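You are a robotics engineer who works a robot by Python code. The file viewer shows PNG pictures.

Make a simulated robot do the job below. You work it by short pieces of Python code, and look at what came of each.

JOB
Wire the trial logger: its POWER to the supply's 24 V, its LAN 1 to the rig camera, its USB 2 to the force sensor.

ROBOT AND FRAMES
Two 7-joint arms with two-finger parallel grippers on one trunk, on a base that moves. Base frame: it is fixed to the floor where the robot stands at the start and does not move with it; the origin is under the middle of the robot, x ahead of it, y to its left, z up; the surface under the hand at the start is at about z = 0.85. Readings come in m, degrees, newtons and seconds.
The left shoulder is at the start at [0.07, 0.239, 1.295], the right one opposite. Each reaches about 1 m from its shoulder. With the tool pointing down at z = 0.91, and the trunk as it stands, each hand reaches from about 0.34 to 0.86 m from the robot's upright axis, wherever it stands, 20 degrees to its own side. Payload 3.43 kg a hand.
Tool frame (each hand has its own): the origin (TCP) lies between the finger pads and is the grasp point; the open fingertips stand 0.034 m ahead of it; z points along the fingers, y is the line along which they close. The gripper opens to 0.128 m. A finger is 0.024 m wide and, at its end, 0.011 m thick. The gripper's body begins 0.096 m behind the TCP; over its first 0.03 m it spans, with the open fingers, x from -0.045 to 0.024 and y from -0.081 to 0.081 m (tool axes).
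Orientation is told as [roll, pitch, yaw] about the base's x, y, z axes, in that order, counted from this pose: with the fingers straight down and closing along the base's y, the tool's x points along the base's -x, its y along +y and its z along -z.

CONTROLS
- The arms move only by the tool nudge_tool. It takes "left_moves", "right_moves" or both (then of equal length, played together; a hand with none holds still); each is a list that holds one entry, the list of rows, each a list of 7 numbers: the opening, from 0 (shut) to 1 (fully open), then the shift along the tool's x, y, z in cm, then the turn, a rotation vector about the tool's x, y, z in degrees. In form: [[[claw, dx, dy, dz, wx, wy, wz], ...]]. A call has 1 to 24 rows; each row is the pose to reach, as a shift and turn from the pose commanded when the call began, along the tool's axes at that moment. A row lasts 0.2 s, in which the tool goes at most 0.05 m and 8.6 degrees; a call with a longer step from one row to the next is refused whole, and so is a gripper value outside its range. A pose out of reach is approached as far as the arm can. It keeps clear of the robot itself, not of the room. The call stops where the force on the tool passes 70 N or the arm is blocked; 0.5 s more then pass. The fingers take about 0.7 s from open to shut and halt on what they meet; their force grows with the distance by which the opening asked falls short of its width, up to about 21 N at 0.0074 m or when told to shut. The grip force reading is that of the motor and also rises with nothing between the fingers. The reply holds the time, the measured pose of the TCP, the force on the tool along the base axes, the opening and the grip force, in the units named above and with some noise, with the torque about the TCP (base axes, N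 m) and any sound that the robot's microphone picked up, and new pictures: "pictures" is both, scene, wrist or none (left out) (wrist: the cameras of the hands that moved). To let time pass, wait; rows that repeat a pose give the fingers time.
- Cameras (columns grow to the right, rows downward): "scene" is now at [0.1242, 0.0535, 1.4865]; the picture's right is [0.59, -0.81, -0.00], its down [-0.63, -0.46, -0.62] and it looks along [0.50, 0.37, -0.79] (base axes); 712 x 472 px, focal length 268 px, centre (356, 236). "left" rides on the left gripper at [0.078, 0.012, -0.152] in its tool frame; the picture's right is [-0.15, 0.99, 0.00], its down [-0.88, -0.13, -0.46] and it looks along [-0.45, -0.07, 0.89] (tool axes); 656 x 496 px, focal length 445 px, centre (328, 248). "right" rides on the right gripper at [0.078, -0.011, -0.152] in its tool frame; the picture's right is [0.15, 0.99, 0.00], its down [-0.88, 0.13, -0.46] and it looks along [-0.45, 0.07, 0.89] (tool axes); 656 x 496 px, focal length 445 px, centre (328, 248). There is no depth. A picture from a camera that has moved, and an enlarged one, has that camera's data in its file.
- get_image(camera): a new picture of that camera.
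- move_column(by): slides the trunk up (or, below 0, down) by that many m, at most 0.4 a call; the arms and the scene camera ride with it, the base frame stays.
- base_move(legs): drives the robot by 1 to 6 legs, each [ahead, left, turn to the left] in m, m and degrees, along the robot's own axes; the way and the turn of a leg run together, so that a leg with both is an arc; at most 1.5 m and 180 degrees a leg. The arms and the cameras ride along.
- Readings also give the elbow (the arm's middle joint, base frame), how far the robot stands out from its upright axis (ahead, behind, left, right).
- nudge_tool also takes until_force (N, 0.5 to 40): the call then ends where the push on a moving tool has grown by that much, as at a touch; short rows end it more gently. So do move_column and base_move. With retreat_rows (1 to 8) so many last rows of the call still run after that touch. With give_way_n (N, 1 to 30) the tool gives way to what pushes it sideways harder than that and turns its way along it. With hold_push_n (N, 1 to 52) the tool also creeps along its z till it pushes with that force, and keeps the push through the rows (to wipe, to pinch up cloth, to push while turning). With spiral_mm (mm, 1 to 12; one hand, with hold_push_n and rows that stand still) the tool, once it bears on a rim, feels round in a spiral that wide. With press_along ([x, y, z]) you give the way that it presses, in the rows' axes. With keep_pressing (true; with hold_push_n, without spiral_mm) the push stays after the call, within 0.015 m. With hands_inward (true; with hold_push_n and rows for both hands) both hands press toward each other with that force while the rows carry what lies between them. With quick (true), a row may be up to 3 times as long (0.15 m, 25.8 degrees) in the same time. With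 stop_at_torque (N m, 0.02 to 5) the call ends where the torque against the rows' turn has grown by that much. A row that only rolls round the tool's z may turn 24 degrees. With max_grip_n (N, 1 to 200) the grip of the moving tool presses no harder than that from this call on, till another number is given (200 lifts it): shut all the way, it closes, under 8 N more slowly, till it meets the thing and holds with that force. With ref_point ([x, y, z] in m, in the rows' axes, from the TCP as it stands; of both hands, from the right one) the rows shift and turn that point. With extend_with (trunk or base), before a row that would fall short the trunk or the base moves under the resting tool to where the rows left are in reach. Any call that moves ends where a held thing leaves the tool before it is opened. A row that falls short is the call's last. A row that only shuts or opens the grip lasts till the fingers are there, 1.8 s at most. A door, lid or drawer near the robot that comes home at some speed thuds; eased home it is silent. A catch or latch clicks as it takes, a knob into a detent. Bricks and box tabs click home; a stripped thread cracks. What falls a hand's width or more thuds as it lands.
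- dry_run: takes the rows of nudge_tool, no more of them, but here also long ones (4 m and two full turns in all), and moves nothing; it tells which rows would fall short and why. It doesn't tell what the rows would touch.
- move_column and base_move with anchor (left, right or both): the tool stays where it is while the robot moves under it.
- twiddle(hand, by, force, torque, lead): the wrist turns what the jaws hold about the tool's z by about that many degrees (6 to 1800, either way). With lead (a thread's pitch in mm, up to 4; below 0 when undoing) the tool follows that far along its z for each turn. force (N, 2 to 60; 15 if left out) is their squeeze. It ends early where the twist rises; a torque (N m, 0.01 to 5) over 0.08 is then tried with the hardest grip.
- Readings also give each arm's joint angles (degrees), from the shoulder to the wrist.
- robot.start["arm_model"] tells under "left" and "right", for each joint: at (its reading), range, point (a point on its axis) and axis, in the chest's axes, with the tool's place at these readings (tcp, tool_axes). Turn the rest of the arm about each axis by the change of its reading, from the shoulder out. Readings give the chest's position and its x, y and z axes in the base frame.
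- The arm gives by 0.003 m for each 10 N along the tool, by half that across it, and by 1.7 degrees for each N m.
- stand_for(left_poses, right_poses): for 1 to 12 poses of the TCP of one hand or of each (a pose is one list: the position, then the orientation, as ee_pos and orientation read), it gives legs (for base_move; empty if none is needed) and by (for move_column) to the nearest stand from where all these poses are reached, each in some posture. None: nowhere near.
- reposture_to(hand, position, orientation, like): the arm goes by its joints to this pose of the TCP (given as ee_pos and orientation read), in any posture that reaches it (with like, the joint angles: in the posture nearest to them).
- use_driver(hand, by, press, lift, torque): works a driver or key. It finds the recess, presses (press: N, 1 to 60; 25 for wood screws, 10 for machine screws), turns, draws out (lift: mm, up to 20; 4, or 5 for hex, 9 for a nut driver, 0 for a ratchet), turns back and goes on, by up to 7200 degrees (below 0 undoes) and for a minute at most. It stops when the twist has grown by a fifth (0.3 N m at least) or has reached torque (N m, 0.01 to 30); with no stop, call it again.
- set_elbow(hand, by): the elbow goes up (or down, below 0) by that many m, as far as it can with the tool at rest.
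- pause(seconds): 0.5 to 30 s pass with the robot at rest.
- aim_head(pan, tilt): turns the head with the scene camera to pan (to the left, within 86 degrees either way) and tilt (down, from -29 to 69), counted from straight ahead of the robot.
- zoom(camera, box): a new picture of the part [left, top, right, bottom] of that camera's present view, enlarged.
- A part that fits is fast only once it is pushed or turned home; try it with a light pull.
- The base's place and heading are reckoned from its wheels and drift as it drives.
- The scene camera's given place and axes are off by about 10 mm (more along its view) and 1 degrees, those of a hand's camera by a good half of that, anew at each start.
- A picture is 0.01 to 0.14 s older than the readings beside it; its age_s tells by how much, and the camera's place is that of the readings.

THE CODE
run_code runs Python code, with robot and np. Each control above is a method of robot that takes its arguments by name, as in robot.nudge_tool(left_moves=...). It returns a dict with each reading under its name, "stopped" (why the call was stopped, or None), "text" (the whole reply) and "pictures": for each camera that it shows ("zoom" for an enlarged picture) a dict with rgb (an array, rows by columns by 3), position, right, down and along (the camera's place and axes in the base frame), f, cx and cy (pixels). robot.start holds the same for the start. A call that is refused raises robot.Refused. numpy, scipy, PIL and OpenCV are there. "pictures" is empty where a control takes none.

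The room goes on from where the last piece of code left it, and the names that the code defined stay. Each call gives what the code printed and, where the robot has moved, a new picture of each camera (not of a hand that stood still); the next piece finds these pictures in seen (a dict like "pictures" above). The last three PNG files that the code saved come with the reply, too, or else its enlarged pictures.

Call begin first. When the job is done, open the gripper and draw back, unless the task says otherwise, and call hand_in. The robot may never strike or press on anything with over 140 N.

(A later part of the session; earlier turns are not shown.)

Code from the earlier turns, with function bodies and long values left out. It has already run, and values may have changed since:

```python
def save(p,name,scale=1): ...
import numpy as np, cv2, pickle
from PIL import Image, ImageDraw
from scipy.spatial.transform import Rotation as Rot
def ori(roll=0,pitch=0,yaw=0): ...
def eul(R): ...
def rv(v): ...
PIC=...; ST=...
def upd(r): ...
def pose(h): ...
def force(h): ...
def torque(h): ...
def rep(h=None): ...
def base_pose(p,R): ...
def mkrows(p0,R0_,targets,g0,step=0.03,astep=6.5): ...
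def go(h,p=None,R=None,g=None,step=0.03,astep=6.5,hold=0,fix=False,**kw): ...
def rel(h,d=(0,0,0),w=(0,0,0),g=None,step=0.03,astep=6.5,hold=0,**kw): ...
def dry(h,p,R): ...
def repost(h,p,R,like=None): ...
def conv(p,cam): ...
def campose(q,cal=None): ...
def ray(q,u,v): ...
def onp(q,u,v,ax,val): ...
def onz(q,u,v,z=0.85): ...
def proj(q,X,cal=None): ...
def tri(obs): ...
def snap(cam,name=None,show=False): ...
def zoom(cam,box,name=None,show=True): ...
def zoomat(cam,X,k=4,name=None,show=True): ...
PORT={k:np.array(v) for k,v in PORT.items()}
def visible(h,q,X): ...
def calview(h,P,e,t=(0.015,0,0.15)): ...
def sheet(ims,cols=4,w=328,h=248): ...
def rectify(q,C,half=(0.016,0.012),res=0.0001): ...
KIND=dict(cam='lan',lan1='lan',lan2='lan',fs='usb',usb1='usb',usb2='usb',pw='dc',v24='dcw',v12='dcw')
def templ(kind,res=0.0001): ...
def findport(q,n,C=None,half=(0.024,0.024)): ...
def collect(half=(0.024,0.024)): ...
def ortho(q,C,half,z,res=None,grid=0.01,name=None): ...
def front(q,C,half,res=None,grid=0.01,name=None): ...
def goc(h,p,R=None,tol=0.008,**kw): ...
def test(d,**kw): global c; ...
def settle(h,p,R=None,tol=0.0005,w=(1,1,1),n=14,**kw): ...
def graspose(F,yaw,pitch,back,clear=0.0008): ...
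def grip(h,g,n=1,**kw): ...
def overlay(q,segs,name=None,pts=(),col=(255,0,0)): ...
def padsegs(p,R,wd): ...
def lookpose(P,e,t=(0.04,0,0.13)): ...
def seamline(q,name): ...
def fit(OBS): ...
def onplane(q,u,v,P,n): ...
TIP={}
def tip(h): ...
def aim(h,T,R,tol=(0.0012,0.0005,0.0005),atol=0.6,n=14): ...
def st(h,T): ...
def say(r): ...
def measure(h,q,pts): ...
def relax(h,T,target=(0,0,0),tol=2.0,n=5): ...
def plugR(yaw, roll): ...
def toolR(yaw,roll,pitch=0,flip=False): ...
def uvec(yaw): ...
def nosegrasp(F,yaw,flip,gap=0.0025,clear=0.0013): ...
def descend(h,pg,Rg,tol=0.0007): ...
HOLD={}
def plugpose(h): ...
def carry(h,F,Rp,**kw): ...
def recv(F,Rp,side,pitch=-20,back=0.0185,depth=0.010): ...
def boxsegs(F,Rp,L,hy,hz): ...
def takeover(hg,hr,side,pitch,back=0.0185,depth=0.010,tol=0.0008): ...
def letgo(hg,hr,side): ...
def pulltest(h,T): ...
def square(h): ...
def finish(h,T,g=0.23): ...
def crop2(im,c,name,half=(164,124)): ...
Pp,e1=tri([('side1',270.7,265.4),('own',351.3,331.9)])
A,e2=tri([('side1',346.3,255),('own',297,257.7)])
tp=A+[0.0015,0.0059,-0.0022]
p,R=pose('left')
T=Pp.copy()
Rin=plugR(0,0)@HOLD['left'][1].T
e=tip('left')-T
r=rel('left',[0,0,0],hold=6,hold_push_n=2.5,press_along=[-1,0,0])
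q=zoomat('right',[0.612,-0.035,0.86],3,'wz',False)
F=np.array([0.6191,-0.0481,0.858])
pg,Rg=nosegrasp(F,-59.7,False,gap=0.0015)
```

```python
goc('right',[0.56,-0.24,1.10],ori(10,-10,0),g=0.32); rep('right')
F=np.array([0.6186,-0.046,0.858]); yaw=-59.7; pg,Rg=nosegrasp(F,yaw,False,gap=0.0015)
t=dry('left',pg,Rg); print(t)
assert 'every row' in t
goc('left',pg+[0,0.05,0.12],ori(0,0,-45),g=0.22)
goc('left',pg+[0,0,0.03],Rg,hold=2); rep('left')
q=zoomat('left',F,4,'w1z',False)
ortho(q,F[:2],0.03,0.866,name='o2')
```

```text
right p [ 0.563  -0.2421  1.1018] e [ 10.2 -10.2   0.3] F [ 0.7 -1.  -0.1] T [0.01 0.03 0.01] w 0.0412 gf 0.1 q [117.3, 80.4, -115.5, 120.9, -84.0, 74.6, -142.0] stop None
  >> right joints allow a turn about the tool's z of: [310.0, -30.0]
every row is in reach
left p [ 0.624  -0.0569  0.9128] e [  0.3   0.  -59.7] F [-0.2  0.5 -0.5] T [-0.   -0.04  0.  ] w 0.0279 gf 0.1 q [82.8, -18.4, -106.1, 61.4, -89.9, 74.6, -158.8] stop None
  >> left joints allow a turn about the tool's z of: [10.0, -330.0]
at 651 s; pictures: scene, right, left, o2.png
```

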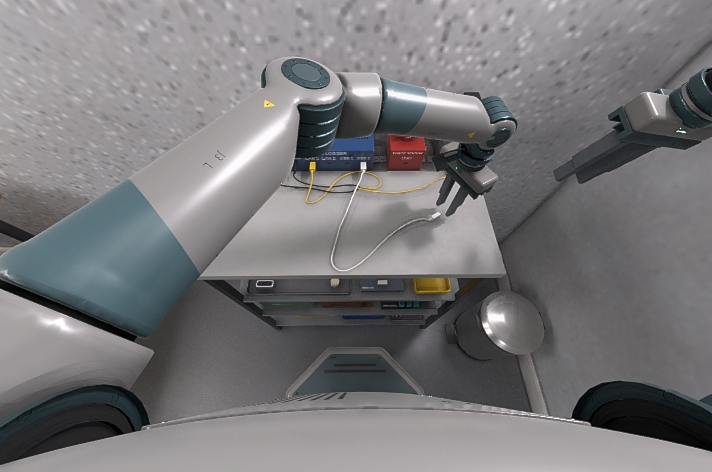

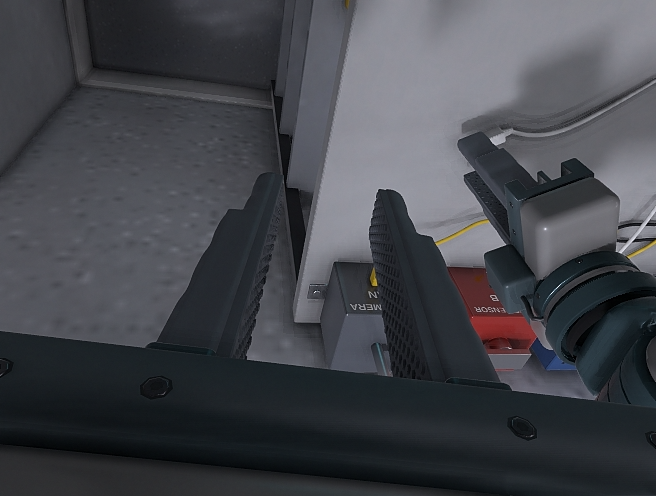

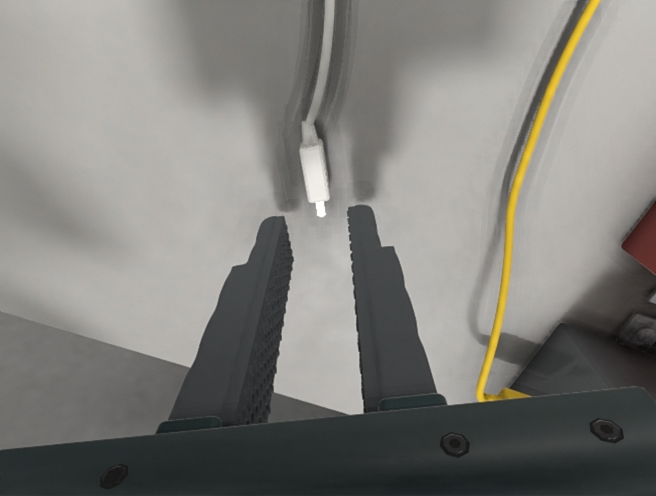

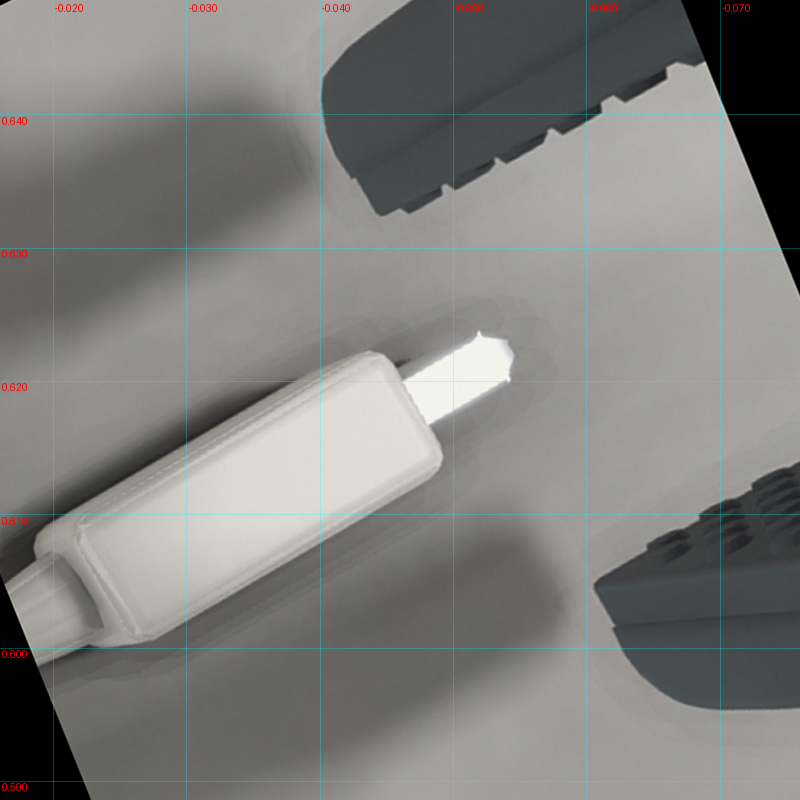

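```python
F=np.array([0.6181,-0.047,0.8585]); yaw=-59.9
pg,Rg=nosegrasp(F,yaw,False,gap=0.0015)
descend('left',pg,Rg,0.0006)
grip('left',0.0); upd(robot.pause(seconds=0.5)); rep('left')
assert 0.002<ST['left_grip_width']<0.005
pgr,Rgr=pose('left'); f=Rgr.T@(F-pgr); print(f); f[1]=0
HOLD['left']=(f,ori(0,0,0).T)
r=rel('left',[0,0.003,0.03],step=0.006,until_force=4); say(r)
zoomat('left',plugpose('left')[0],4,'wc')
carry('left',[0.635,-0.01,0.915],plugR(-30,-15),step=0.01,astep=5)
carry('left',[0.655,0.035,0.925],plugR(0,-45),step=0.01,astep=5,hold=1); rep('left')
Fp,Rp=plugpose('left'); pr,Rr,Rq=recv(Fp,Rp,+1,-15); print(pr,eul(Rr))
print(dry('right',pr,Rr))
goc('right',pr-0.12*Rr[:,2],Rr,g=0.32)
goc('right',pr-0.04*Rr[:,2],Rr,step=0.01,hold=2); upd(robot.pause(seconds=0.5)); rep()
Fp,Rp=plugpose('left')
q=zoomat('right',Fp-0.012*Rp[:,0],4,'h1',False); overlay(q,boxsegs(Fp,Rp,0.0266,0.005,0.008),'h1',[Fp])
```

```text
descend 9 [0.3 0.1 0.7] [ 0.7 -0.4 -0.9]
left p [ 0.6254 -0.0586  0.8853] e [  0.   -0.3 -59.6] F [ 0.1  0.2 -0.7] T [0.02 0.03 0.01] w 0.0034 gf 20.5 q [80.1, -19.0, -107.4, 58.5, -91.0, 72.7, -160.4] stop None
[ 0.0139 -0.0004  0.0267]
left p [0.6682 0.0533 0.9458] e [-44.8   0.   -0.2] F [-0.2  0.9  0.3] T [-0.02 -0.03 -0.03] w 0.0034 gf 21.0 q [70.9, 18.6, -91.2, 89.8, -89.3, 40.7, -117.3] stop None
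  >> left joints allow a turn about the tool's z of: [50.0, -360.0]
[0.6297 0.0185 0.9428] [ 46.1928 -10.508  -10.9651]
every row is in reach
left p [0.6665 0.0551 0.9458] e [-44.8   0.   -0.2] F [-0.9 -0.5 -0.4] T [-0.01 -0.04 -0.02] w 0.0034 gf 21.2 q [71.6, 18.5, -92.8, 89.8, -88.7, 39.4, -117.3] stop None
right p [ 0.6179 -0.0084  0.9673] e [ 46.2 -10.4 -11. ] F [-0.2  0.4  0. ] T [0.01 0.02 0.  ] w 0.0412 gf 0.1 q [91.5, 59.5, -122.7, 116.9, -82.9, 16.2, -131.2] stop None
at 676 s; pictures: scene, right, left, wc.png, h1.png
```

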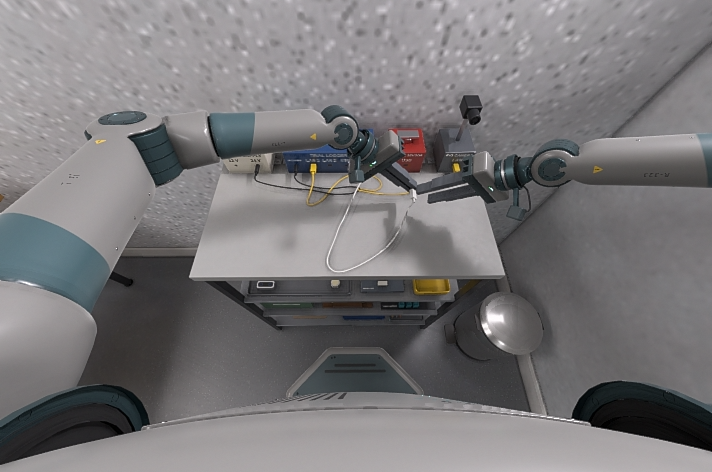

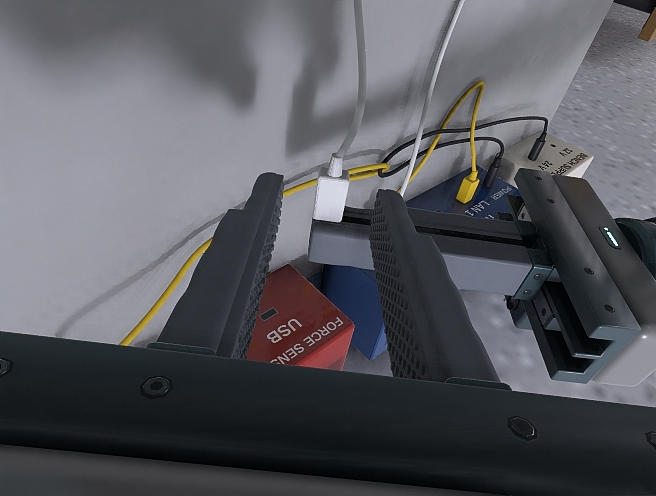

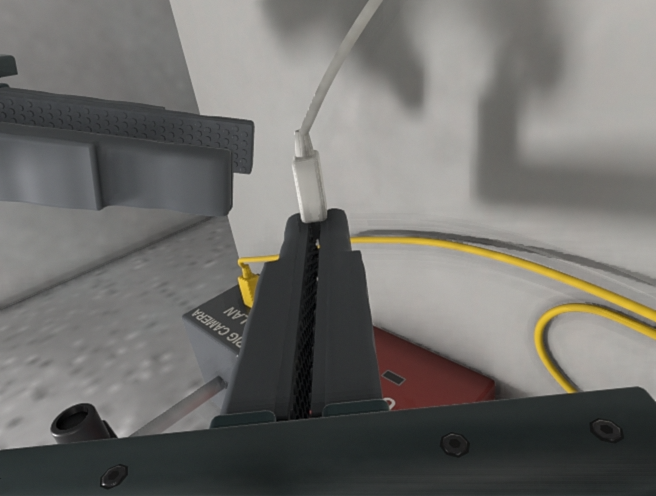

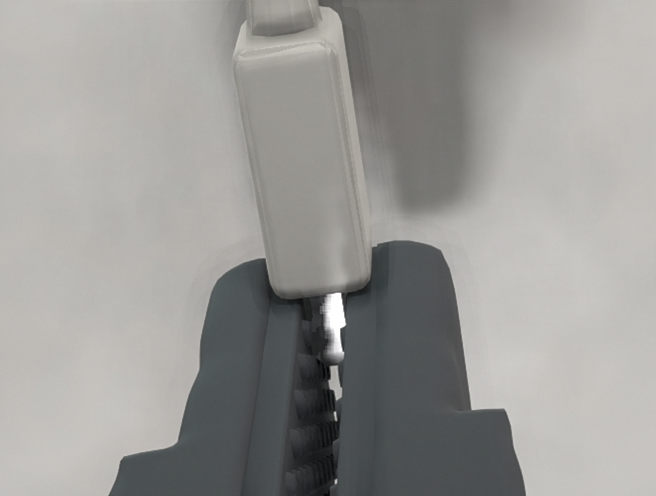

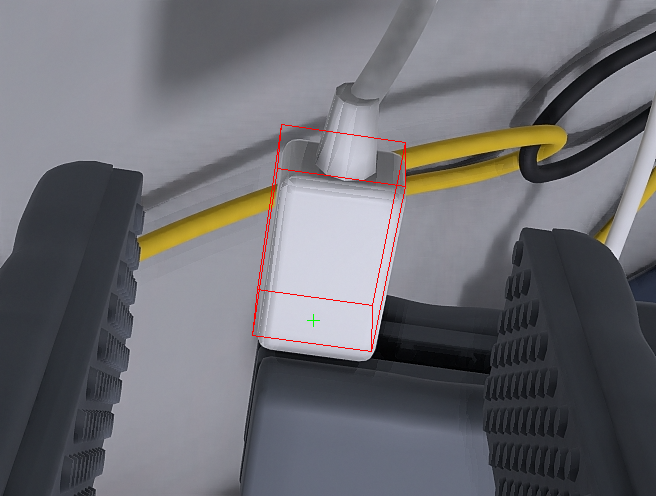

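```python
HOLD['left']=(f+[-0.0004,0,-0.0004],ori(0,0,0).T)
Fp,Rq=takeover('left','right',+1,-15,back=0.0185,depth=0.009)
grip('right',0.0); upd(robot.pause(seconds=0.6)); rep()
assert 0.013<ST['right_grip_width']<0.018
q=zoomat('left',Fp-0.012*Rq[:,0],3,'h2')
letgo('left','right',+1); square('right')
goc('left',[0.62,0.30,1.09],ori(-15,-30,-30),g=0.0)
carry('right',[0.72,0.036,0.92],plugR(0,0),step=0.01,astep=5)
r=carry('right',[0.758,0.0355,0.887],plugR(0,0),step=0.005,astep=4,until_force=3)
p,R=lookpose([0.765,0.036,0.887],(0,-54,-68),(0.025,0,0.24)); print(p,dry('left',p,R))
goc('left',p,R,hold=2); upd(robot.pause(seconds=0.6)); rep()
Fp,Rp=plugpose('right'); TIP['right']=HOLD['right'][0]+0.009*HOLD['right'][1][:,0]
q=zoomat('left',[0.772,0.036,0.887],6,'side1',False); crop2(overlay(q,boxsegs(Fp+0.0075*Rp[:,0],Rp,0.0075,0.006,0.00225),None,[PORT['fs']]),proj(q,[0.772,0.036,0.887]),'side1')
q=zoomat('right',[320,262],5,'own',False); crop2(overlay(q,boxsegs(Fp+0.0075*Rp[:,0],Rp,0.0075,0.006,0.00225),None,[PORT['fs']]),proj(q,[0.774,0.036,0.887]),'own')
print(Fp,Rot.from_matrix(Rp).as_euler('xyz',degrees=True))
print(findport(PIC['side1'],'fs',half=(0.014,0.010)),findport(PIC['own'],'fs',half=(0.014,0.010)))
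```

```text
takeover 5 [-0.3 -0.1  1. ] [ 0.1 -0.1  0.2] [0.6 0.4 0.1] [ 0.8  0.6 -1. ]
left p [0.6664 0.0548 0.9457] e [-44.8   0.   -0.2] F [-0.8 -0.8  0.6] T [ 0.05 -0.04  0.  ] w 0.0034 gf 20.6 q [71.3, 18.4, -92.9, 89.4, -88.8, 39.1, -117.5] stop None
right p [0.6271 0.0188 0.9444] e [ 46.3 -10.3 -11.1] F [-0.1  0.9  0.1] T [ 0.    0.01 -0.01] w 0.0151 gf 20.8 q [85.6, 55.4, -119.1, 114.1, -92.2, 15.1, -122.6] stop None
hold [-0.0185  0.0001  0.0305] [-0.9661  0.0037  0.258 ]
[0.6978 0.2024 1.0483] every row is in reach
left p [0.6941 0.1993 1.0461] e [  0.5 -54.1 -68.4] F [1.2 0.1 0.4] T [ 0.   -0.02 -0.04] w 0.0 gf 16.2 q [82.4, 40.5, -100.3, 110.8, -109.9, 24.0, -169.9] stop None
right p [0.7327 0.0349 0.9115] e [  0.1 -15.1  -0.1] F [-0.   0.6  0.4] T [ 0.   -0.03 -0.02] w 0.015 gf 21.2 q [93.0, 27.2, -122.6, 97.1, -108.9, 54.3, -100.7] stop None
side1 crop origin 164 124 scale 3
own crop origin 158 162 scale 3
[0.7585 0.0349 0.8869] [ 0.0965 -0.1478 -0.0742]
(array([387.653 , 250.3054]), 0.9463797211647034, array([0.7819, 0.0341, 0.886 ])) (array([310.541 , 328.1628]), 0.8394668698310852, array([0.7819, 0.0357, 0.8854]))
at 700 s; pictures: scene, right, left, h2.png, side1.png, own.png
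```

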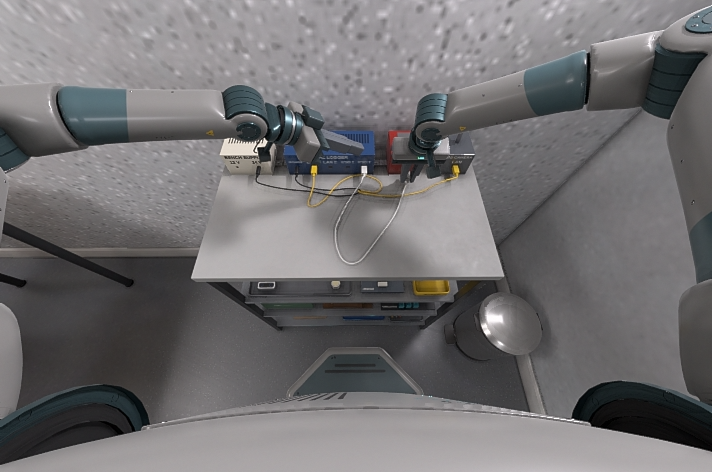

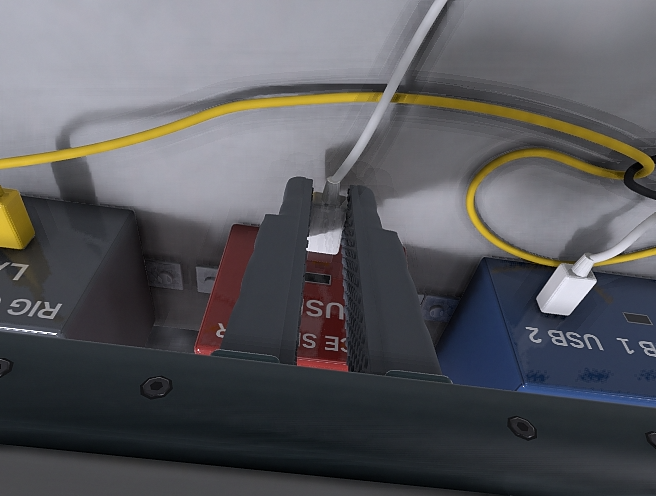

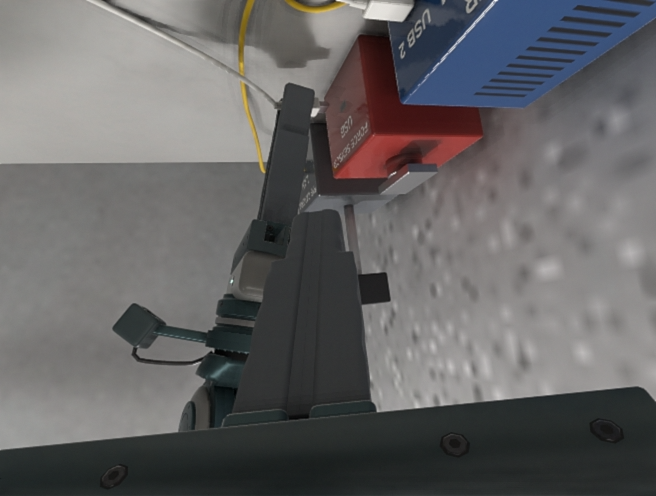

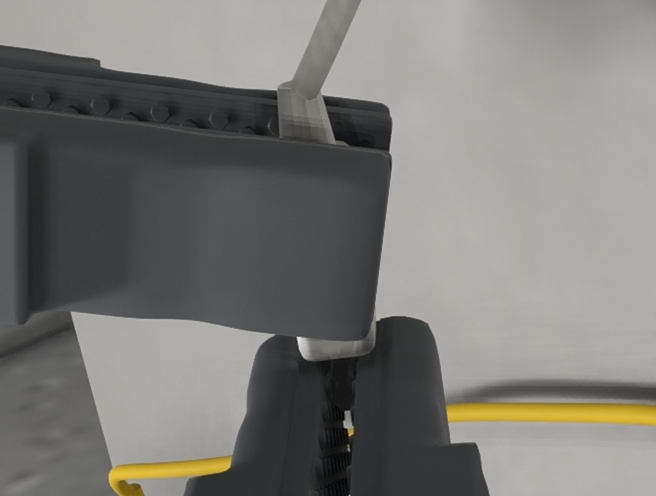

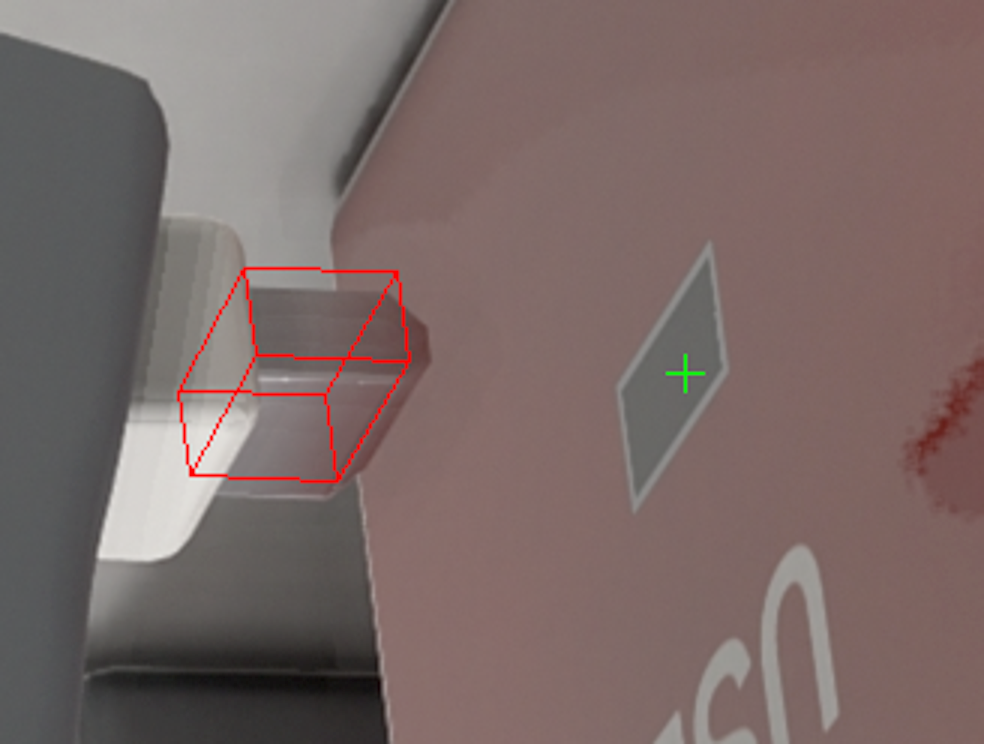

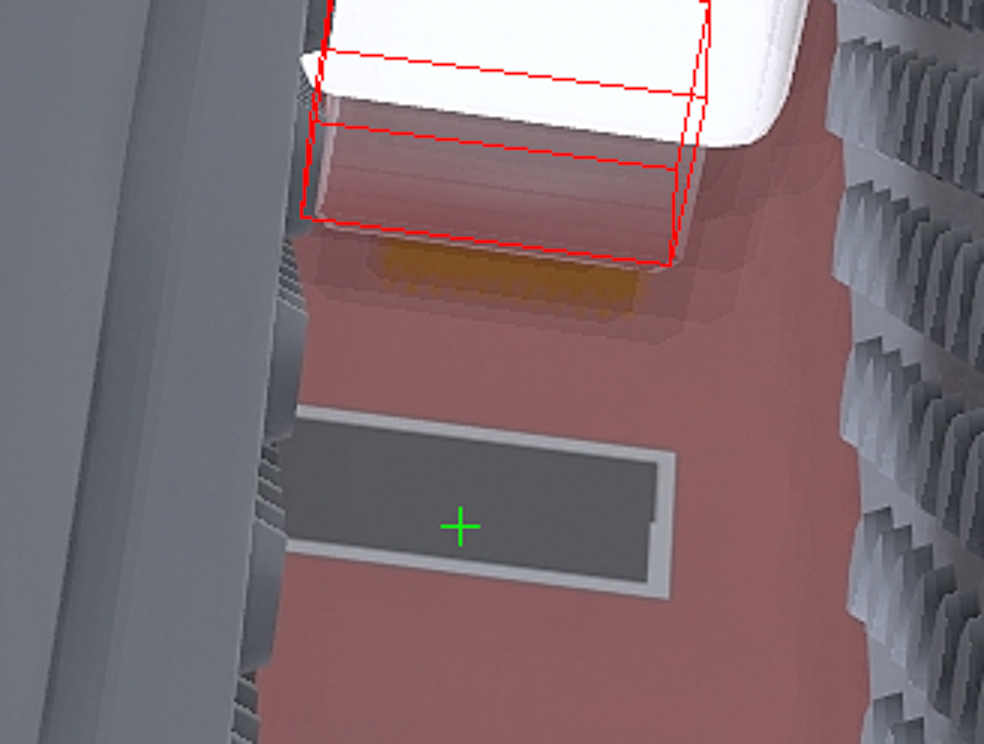

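```python
Pp,e1=tri([('side1',387.7,250.3),('own',310.5,328.2)]); print('port',Pp,e1)
A,e2=tri([('side1',296.7,251.3),('own',382,251.3)]); B,e3=tri([('side1',273.7,289.7),('own',264,236)]); print(A,B,e2,e3)
tp=(A+B)/2+[0.002,0,-0.0022]; p,R=pose('right'); print('tip',tp,'model',tip('right'))
TIP['right']=R.T@(tp-p); print(TIP['right'])
T=Pp.copy(); Rin=plugR(0,0)@HOLD['right'][1].T; print(eul(Rin))
aim('right',T-[0.003,0,0],Rin,tol=(0.0015,0.0006,0.0006),n=20); st('right',T)
e=tip('right')-T
r=rel('right',[0.006-e[0],-0.5*e[1],-0.5*e[2]],step=0.001,until_force=5); say(r); st('right',T)
q=zoomat('left',[0.772,0.036,0.887],6,'side2',False); crop2(overlay(q,[],None,[]),proj(q,T),'side2')
q=zoomat('right',[320,262],5,'own2',False); crop2(overlay(q,[],None,[]),proj(q,T),'own2')
```

```text
port [0.7811 0.0356 0.8866] [array([-1.4, -1.5]), array([-0.7,  2.8])]
[0.7653 0.0409 0.8901] [0.7652 0.0294 0.8902] [array([-0.6, -0.6]), array([-0.3,  1.2])] [array([-0.6, -0.6]), array([-0.3,  1.2])]
tip [0.7672 0.0351 0.8879] model [0.7675 0.0349 0.8869]
[-0.0272  0.0002  0.0318]
[  0.     -14.9523   0.    ]
aim 1 [0.  0.1 0.3] [  0.1 -15.1  -0.1]
tip-port mm [-3.  -0.   0.3] F [-0.1  1.1 -0.1] T [0.01 0.04 0.  ] e [  0.1 -15.1  -0.1] w 0.015
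  >> stopped in row 8 (right hand): the force on the tool changed by as much as was asked; the commanded pose now lies on the row's line, as far along as the tool got
tip-port mm [ 1.9  0.9 -1.2] F [ 0.  -1.   0.5] T [-0.03  0.02 -0.07] e [  0.1 -15.1  -0.1] w 0.015
side2 crop origin 222 124 scale 3
own2 crop origin 161 100 scale 3
at 705 s; pictures: scene, right, side2.png, own2.png
```

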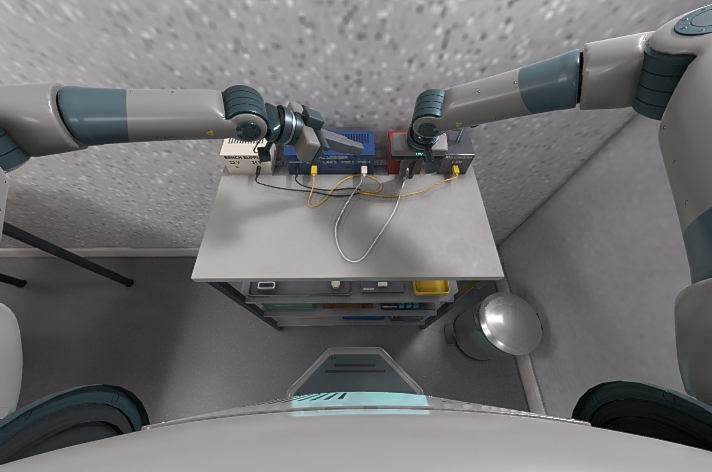

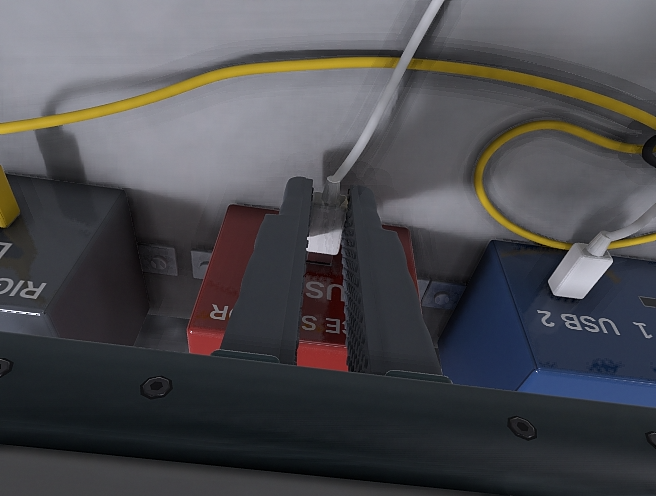

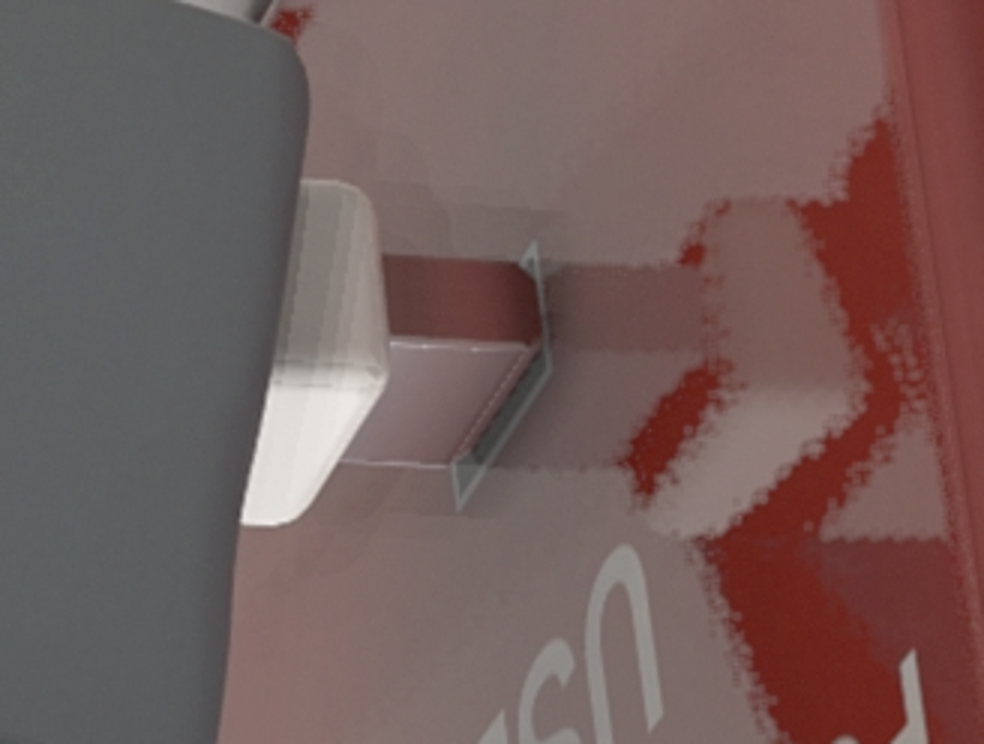

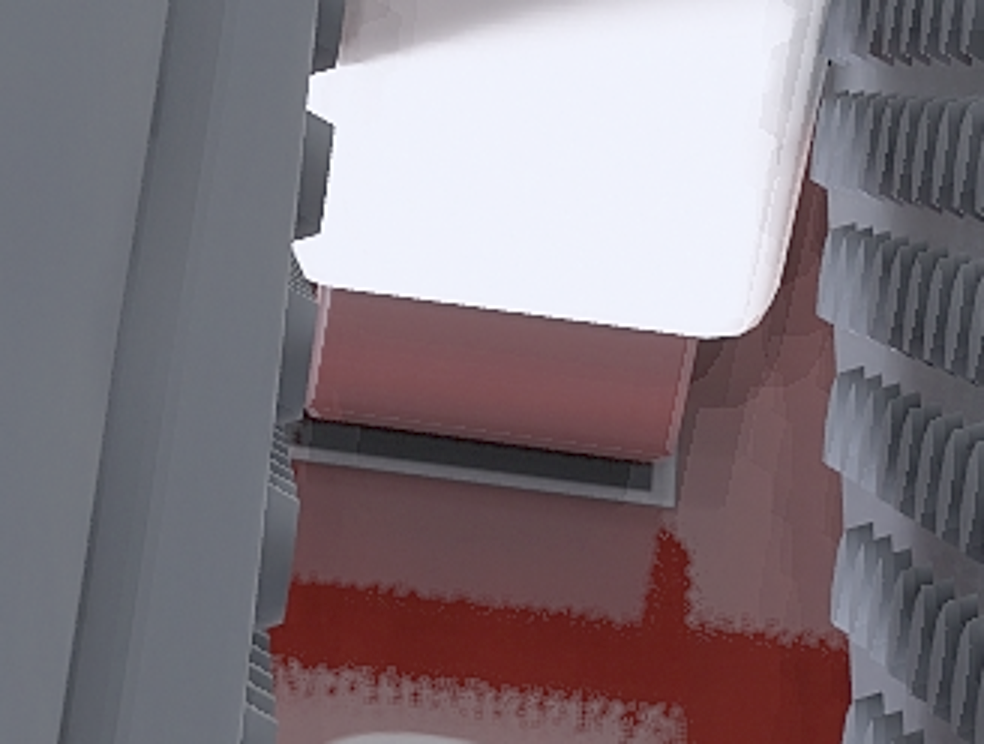

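```python
r=rel('right',[0.0,-0.0006,0.0009]); st('right',T)
r=rel('right',[0.004,0,0],step=0.001,until_force=7); say(r); st('right',T)
q=zoomat('left',[0.772,0.036,0.887],6,'side2',False); crop2(overlay(q,[],None,[]),proj(q,T),'side2')
q=zoomat('right',[320,262],5,'own2',False); crop2(overlay(q,[],None,[]),proj(q,T),'own2')
```

```text
tip-port mm [ 0.9 -0.5 -0.6] F [-0.7  0.1 -2.4] T [-0.01  0.08  0.05] e [  0.3 -14.9  -0. ] w 0.015
tip-port mm [ 2.4 -0.3 -1.4] F [-5.5  0.5 -2.3] T [0.06 0.18 0.05] e [  0.1 -14.5   0.1] w 0.015
side2 crop origin 222 124 scale 3
own2 crop origin 177 94 scale 3
at 708 s; pictures: scene, side2.png, own2.png
```

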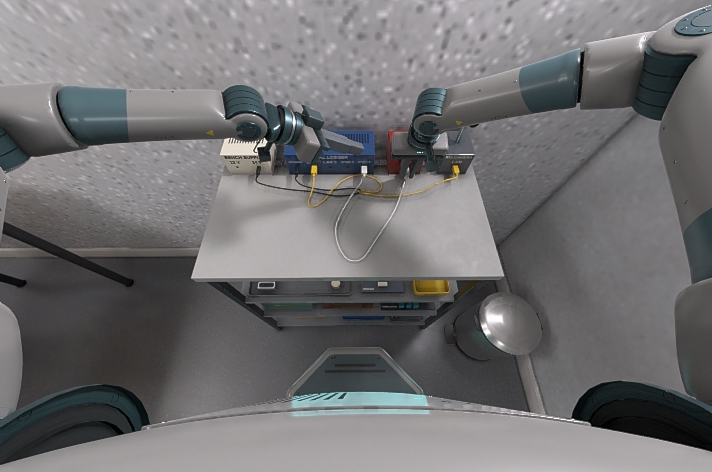

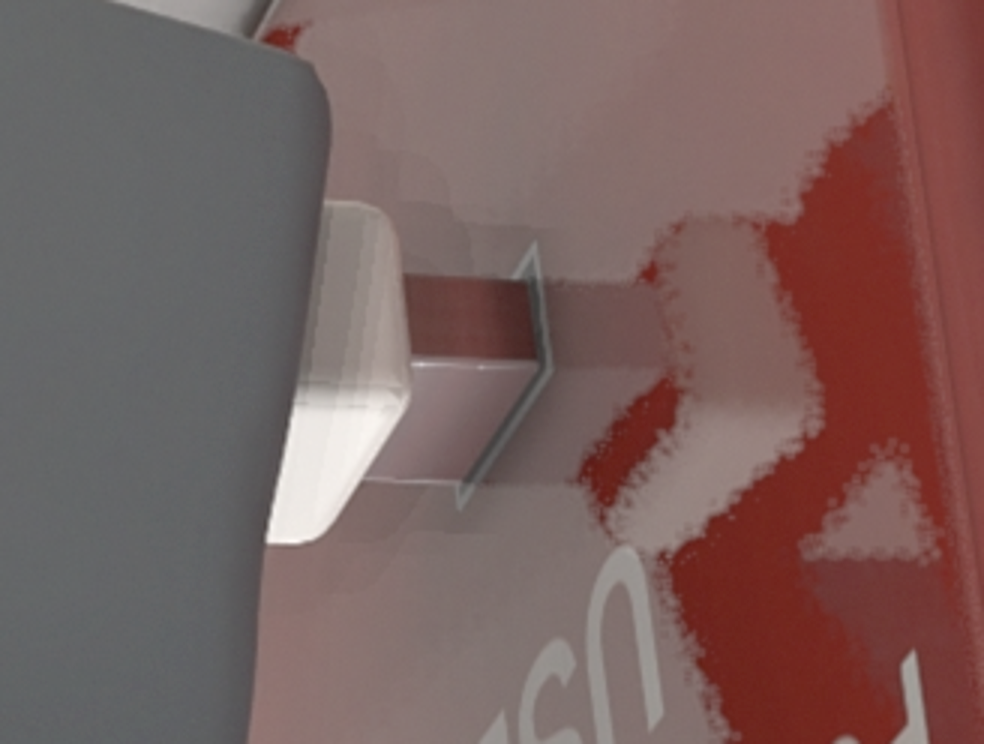

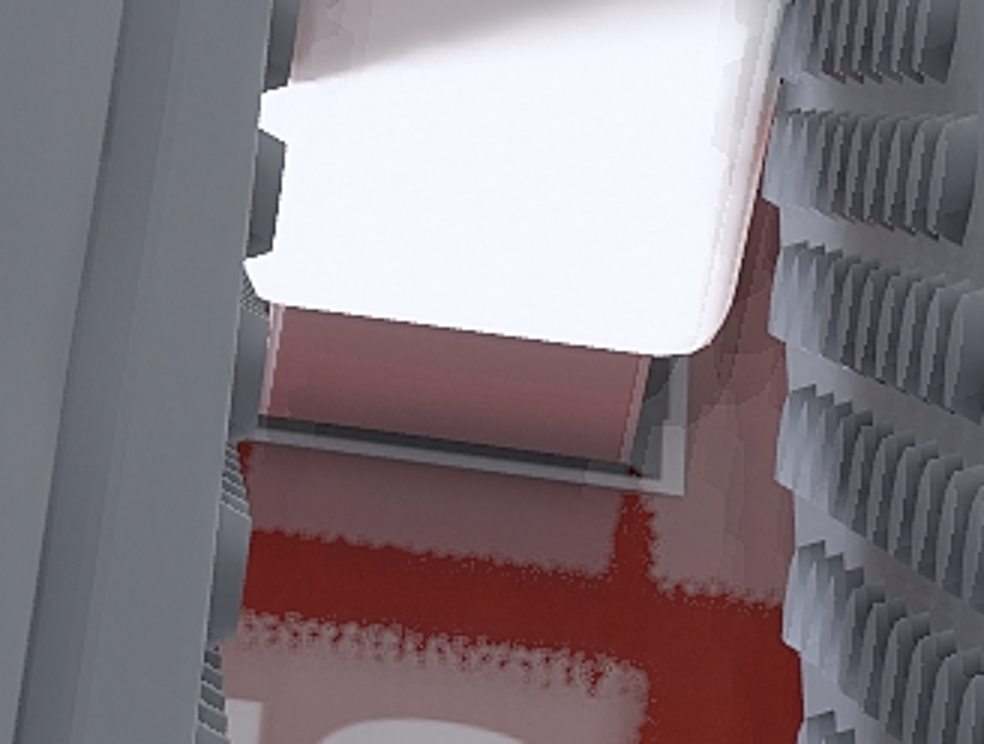

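```python
r=rel('right',[0.010,0.0003,-0.0005],step=0.001,until_force=12); say(r); st('right',T)
q=zoomat('left',[0.772,0.036,0.887],6,'side2',False); crop2(overlay(q,[],None,[]),proj(q,T),'side2')
```

```text
>> heard: snap
tip-port mm [ 9.8 -0.6 -0.2] F [-13.4  -1.    2.8] T [-0.03  0.2   0.  ] e [  0.1 -14.6  -0. ] w 0.015
side2 crop origin 222 123 scale 3
at 711 s; pictures: scene, right, side2.png
```

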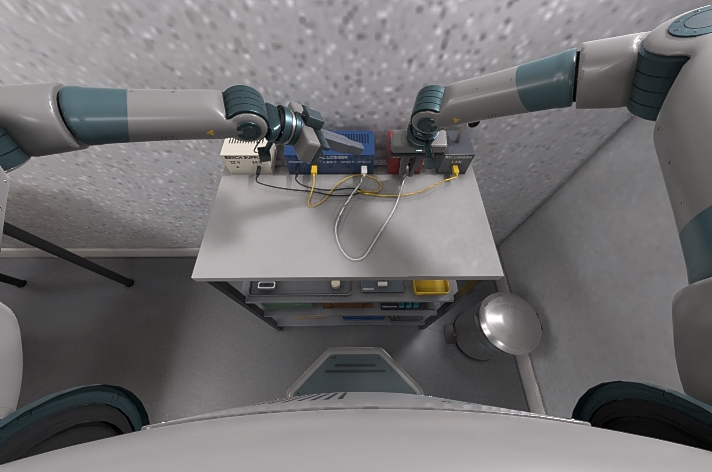

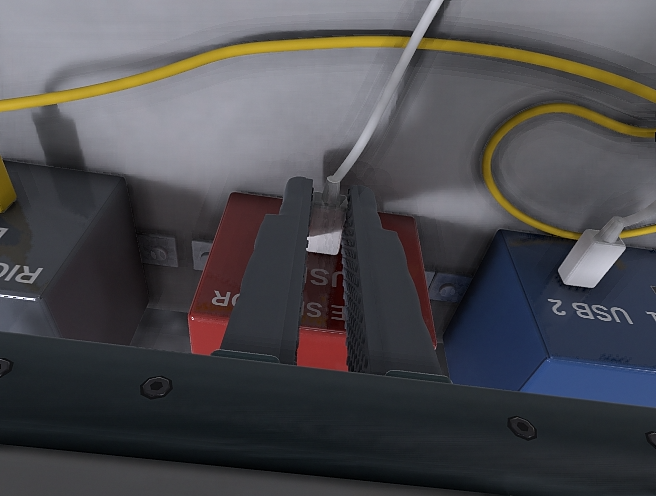

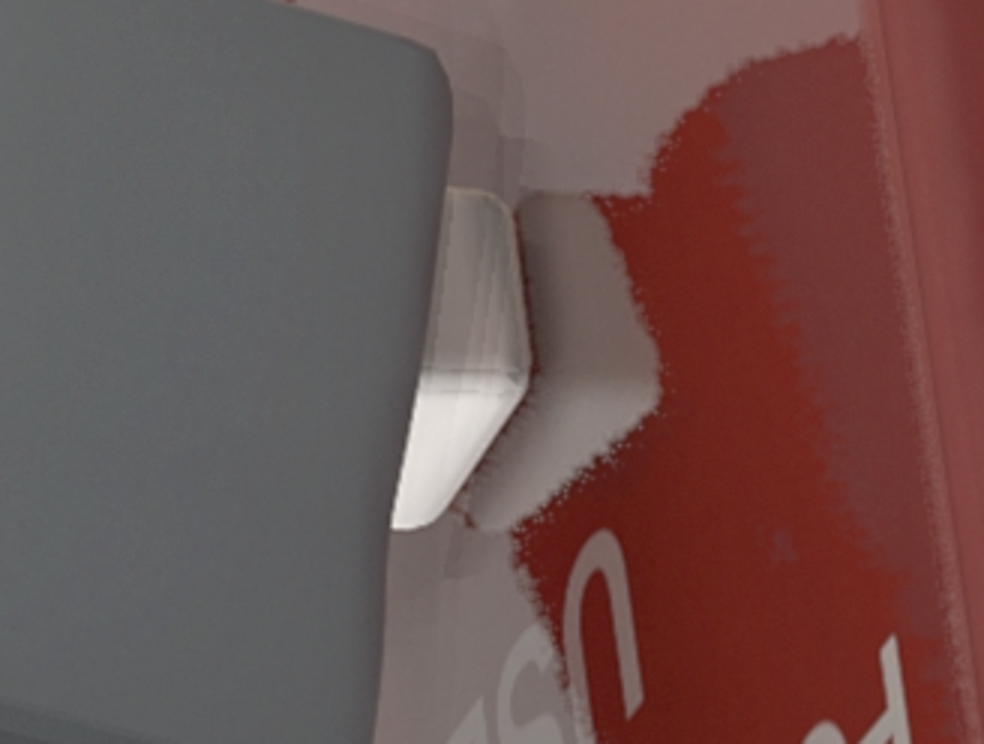

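```python
r=rel('right',[-0.003,0,0.0004],step=0.001); say(r); st('right',T)
r=rel('right',[0,0,0],hold=6,hold_push_n=2.5,press_along=[-1,0,0]); say(r); st('right',T)
finish('right',T)
goc('right',[0.68,0.03,1.04],ori(0,-15,0))
goc('left',[0.62,0.36,1.10],ori(0,-30,-20))
goc('left',[0.52,0.62,1.15],ori(0,-15,0),g=1.0)
# look straight down along the boxes' fronts
ims=[]
def inspect(names_,p,R):
    goc('right',p,R,g=1.0,hold=2); upd(robot.pause(seconds=0.5))
    for n in names_:
        X=PORT[n]-[0.018,0,0]; q=zoomat('right',X,6,'fin_'+n,False)
        im=ortho(q,X[:2],0.03,0.887+(0.0 if KIND[n].startswith('dc') else 0.005),res=0.00015,grid=0); d=ImageDraw.Draw(im); d.text((4,4),n,fill=(255,0,0)); ims.append(np.array(im))
    print(campose(q)[0])
R=ori(0,0,-90)
inspect(['fs','usb2'],[0.745,0.10,1.10],ori(0,10,0))
inspect(['lan1','pw'],[0.745,0.33,1.10],ori(0,10,0))
sheet(ims,2,400,400).save('fin.png')
```

```text
tip-port mm [ 9.8 -0.7 -0.1] F [-7.3  0.   0.2] T [-0.01  0.21 -0.04] e [  0.1 -14.7  -0.1] w 0.015
tip-port mm [ 9.5 -0.7 -0.2] F [ 3.9 -0.5 -1.3] T [-0.02  0.01  0.03] e [  0.2 -15.2  -0.1] w 0.015
tip-port mm [ 9.6 -0.6 -0.1] F [-3.1 -1.  -0.1] T [-0.03  0.07 -0.02] e [  0.2 -15.   -0.1] w 0.015
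[0.6977 0.0893 1.2667]
[0.6956 0.3221 1.2639]
at 732 s; pictures: scene, right, left, fin.png
```

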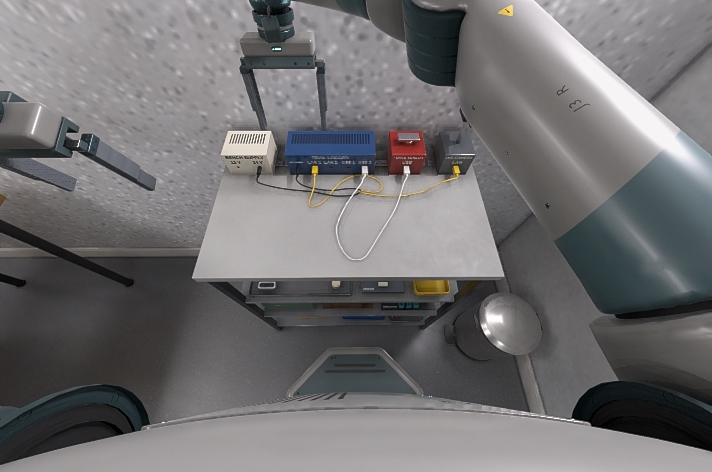

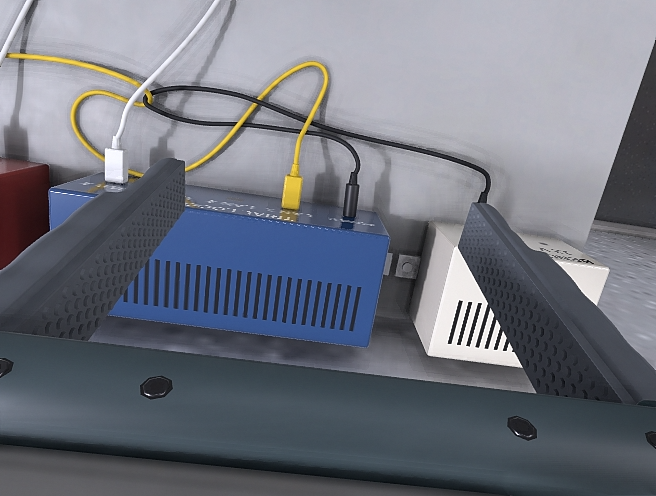

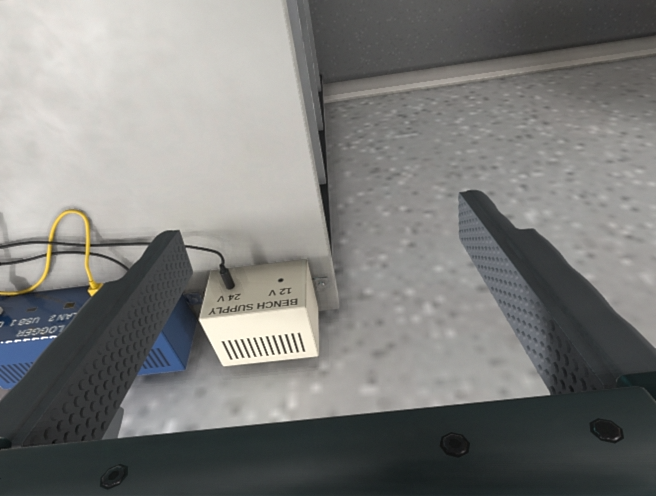

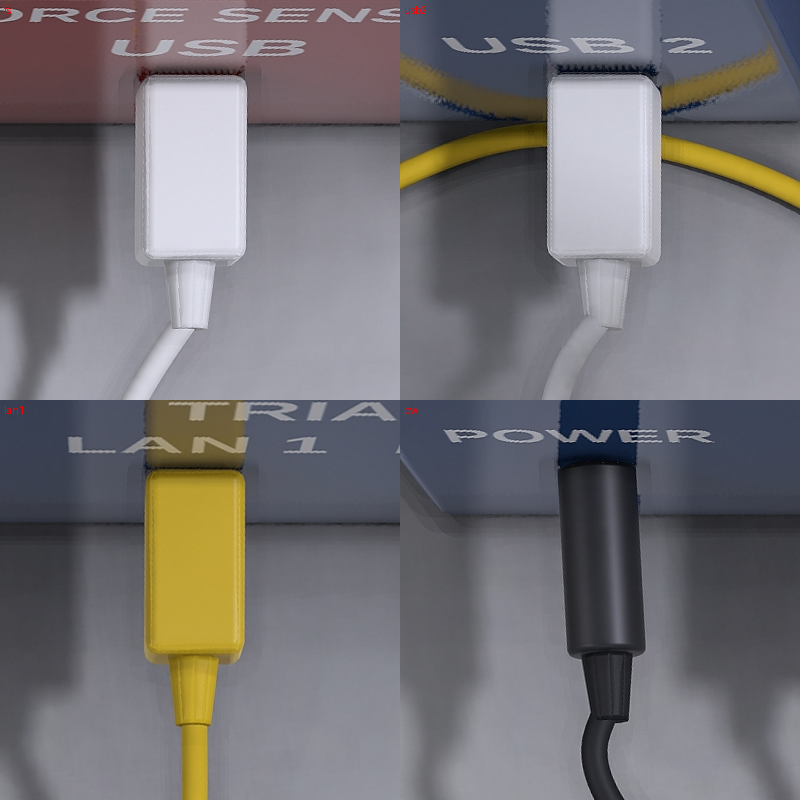

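```python
ims=[]
inspect(['pw','v24'],[0.72,0.41,1.05],ori(0,5,0))
goc('right',[0.66,0.10,1.14],ori(0,0,0))
inspect(['cam'],[0.68,-0.11,1.08],ori(0,-5,0))
sheet(ims,3,400,400).save('fin.png')
goc('right',[0.55,-0.15,1.15],ori(0,-15,0))
```

```text
[0.659  0.3986 1.2116]
[ 0.5897 -0.1174  1.2293]
at 744 s; pictures: scene, right, fin.png
```

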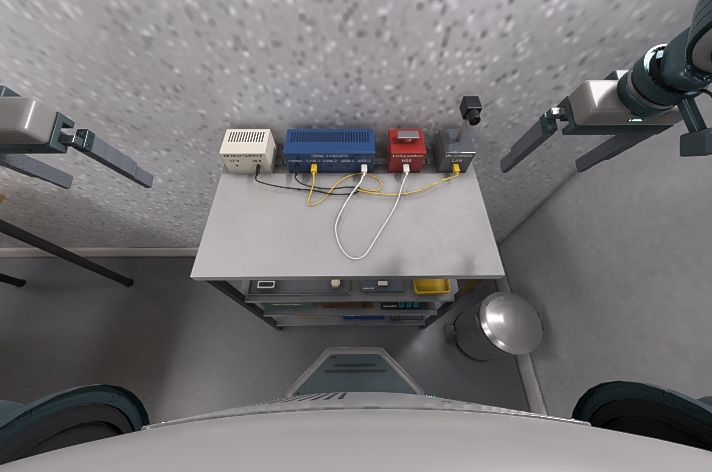

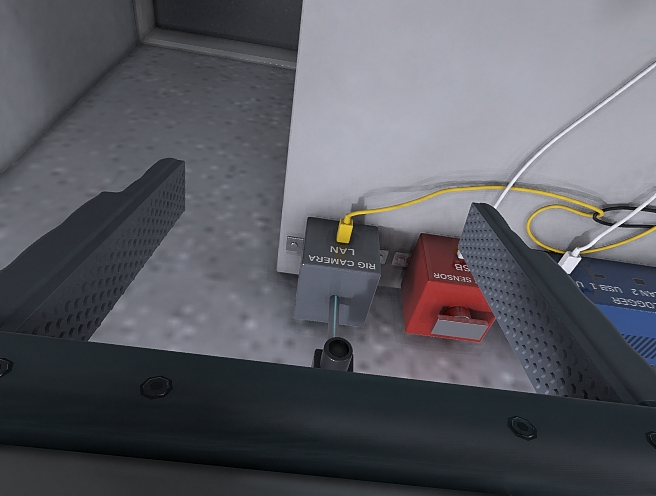

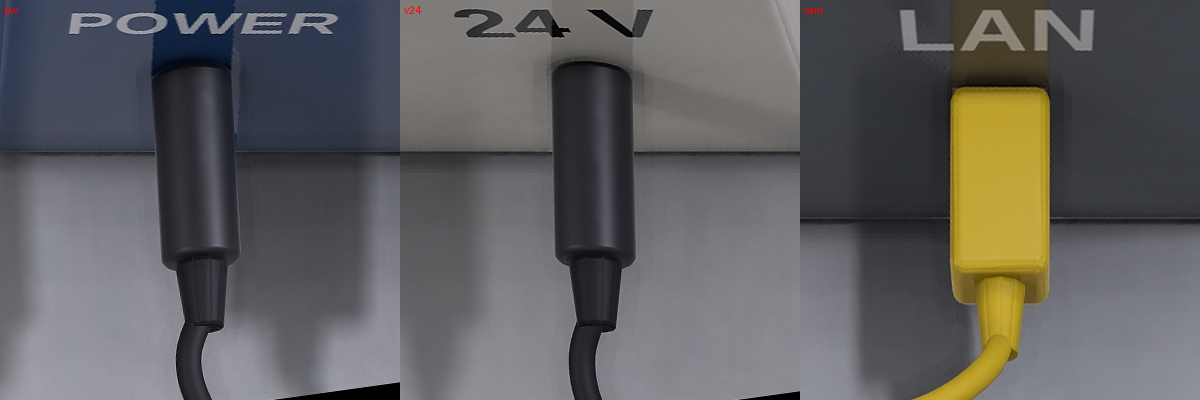

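```python
TIP['left']=np.array([-0.0241,0,0.0337]); Rin=ori(0,-10,0)
def recheck(T,name):
    ps=T+[0.0085-0.001,0,-0.0015]-Rin@TIP['left']
    goc('left',ps-0.10*Rin[:,2],Rin,g=0.2)
    goc('left',ps-0.035*Rin[:,2],Rin,hold=1)
    r=go('left',ps-0.003*Rin[:,2],Rin,step=0.005,until_force=3); say(r); assert not r['stopped']
    print(settle('left',ps,tol=0.0008,n=8))
    zoomat('left',[322,250],3,name+'_a')
    r=grip('left',0.0); say(r); st('left',T)
    r=rel('left',[0,0,0],hold=8,hold_push_n=12,press_along=[1,0,0]); say(r); st('left',T)
    r=rel('left',[-0.0025,0,0],step=0.001); say(r); st('left',T)
    r=rel('left',[0,0,0],hold=6,hold_push_n=2.5,press_along=[-1,0,0]); say(r); st('left',T)
    zoomat('left',[322,250],3,name+'_b')
T=np.array([0.7812,0.3600,0.8870]); recheck(T,'pw')
```

```text
(7, array([-0.7,  0.1,  0.8]))
tip-port mm [ 6.8  0.  -0.7] F [0.1 0.1 0. ] T [-0.    0.02  0.01] e [  0.4 -10.1   0.1] w 0.0106
tip-port mm [ 7.8 -0.2 -1.1] F [-11.6   0.9   2.3] T [0.03 0.25 0.01] e [ 0.4 -9.3 -0. ] w 0.0106
tip-port mm [ 7.8 -0.1 -1.1] F [-5.8  0.7  1.3] T [0.04 0.14 0.01] e [ 0.4 -9.8 -0. ] w 0.0106
tip-port mm [ 8.3  0.1 -0.8] F [2.  0.5 1.2] T [-0.02 -0.1  -0.02] e [  0.3 -10.4   0.1] w 0.0106
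at 765 s; pictures: scene, left, pw_a.png, pw_b.png
```

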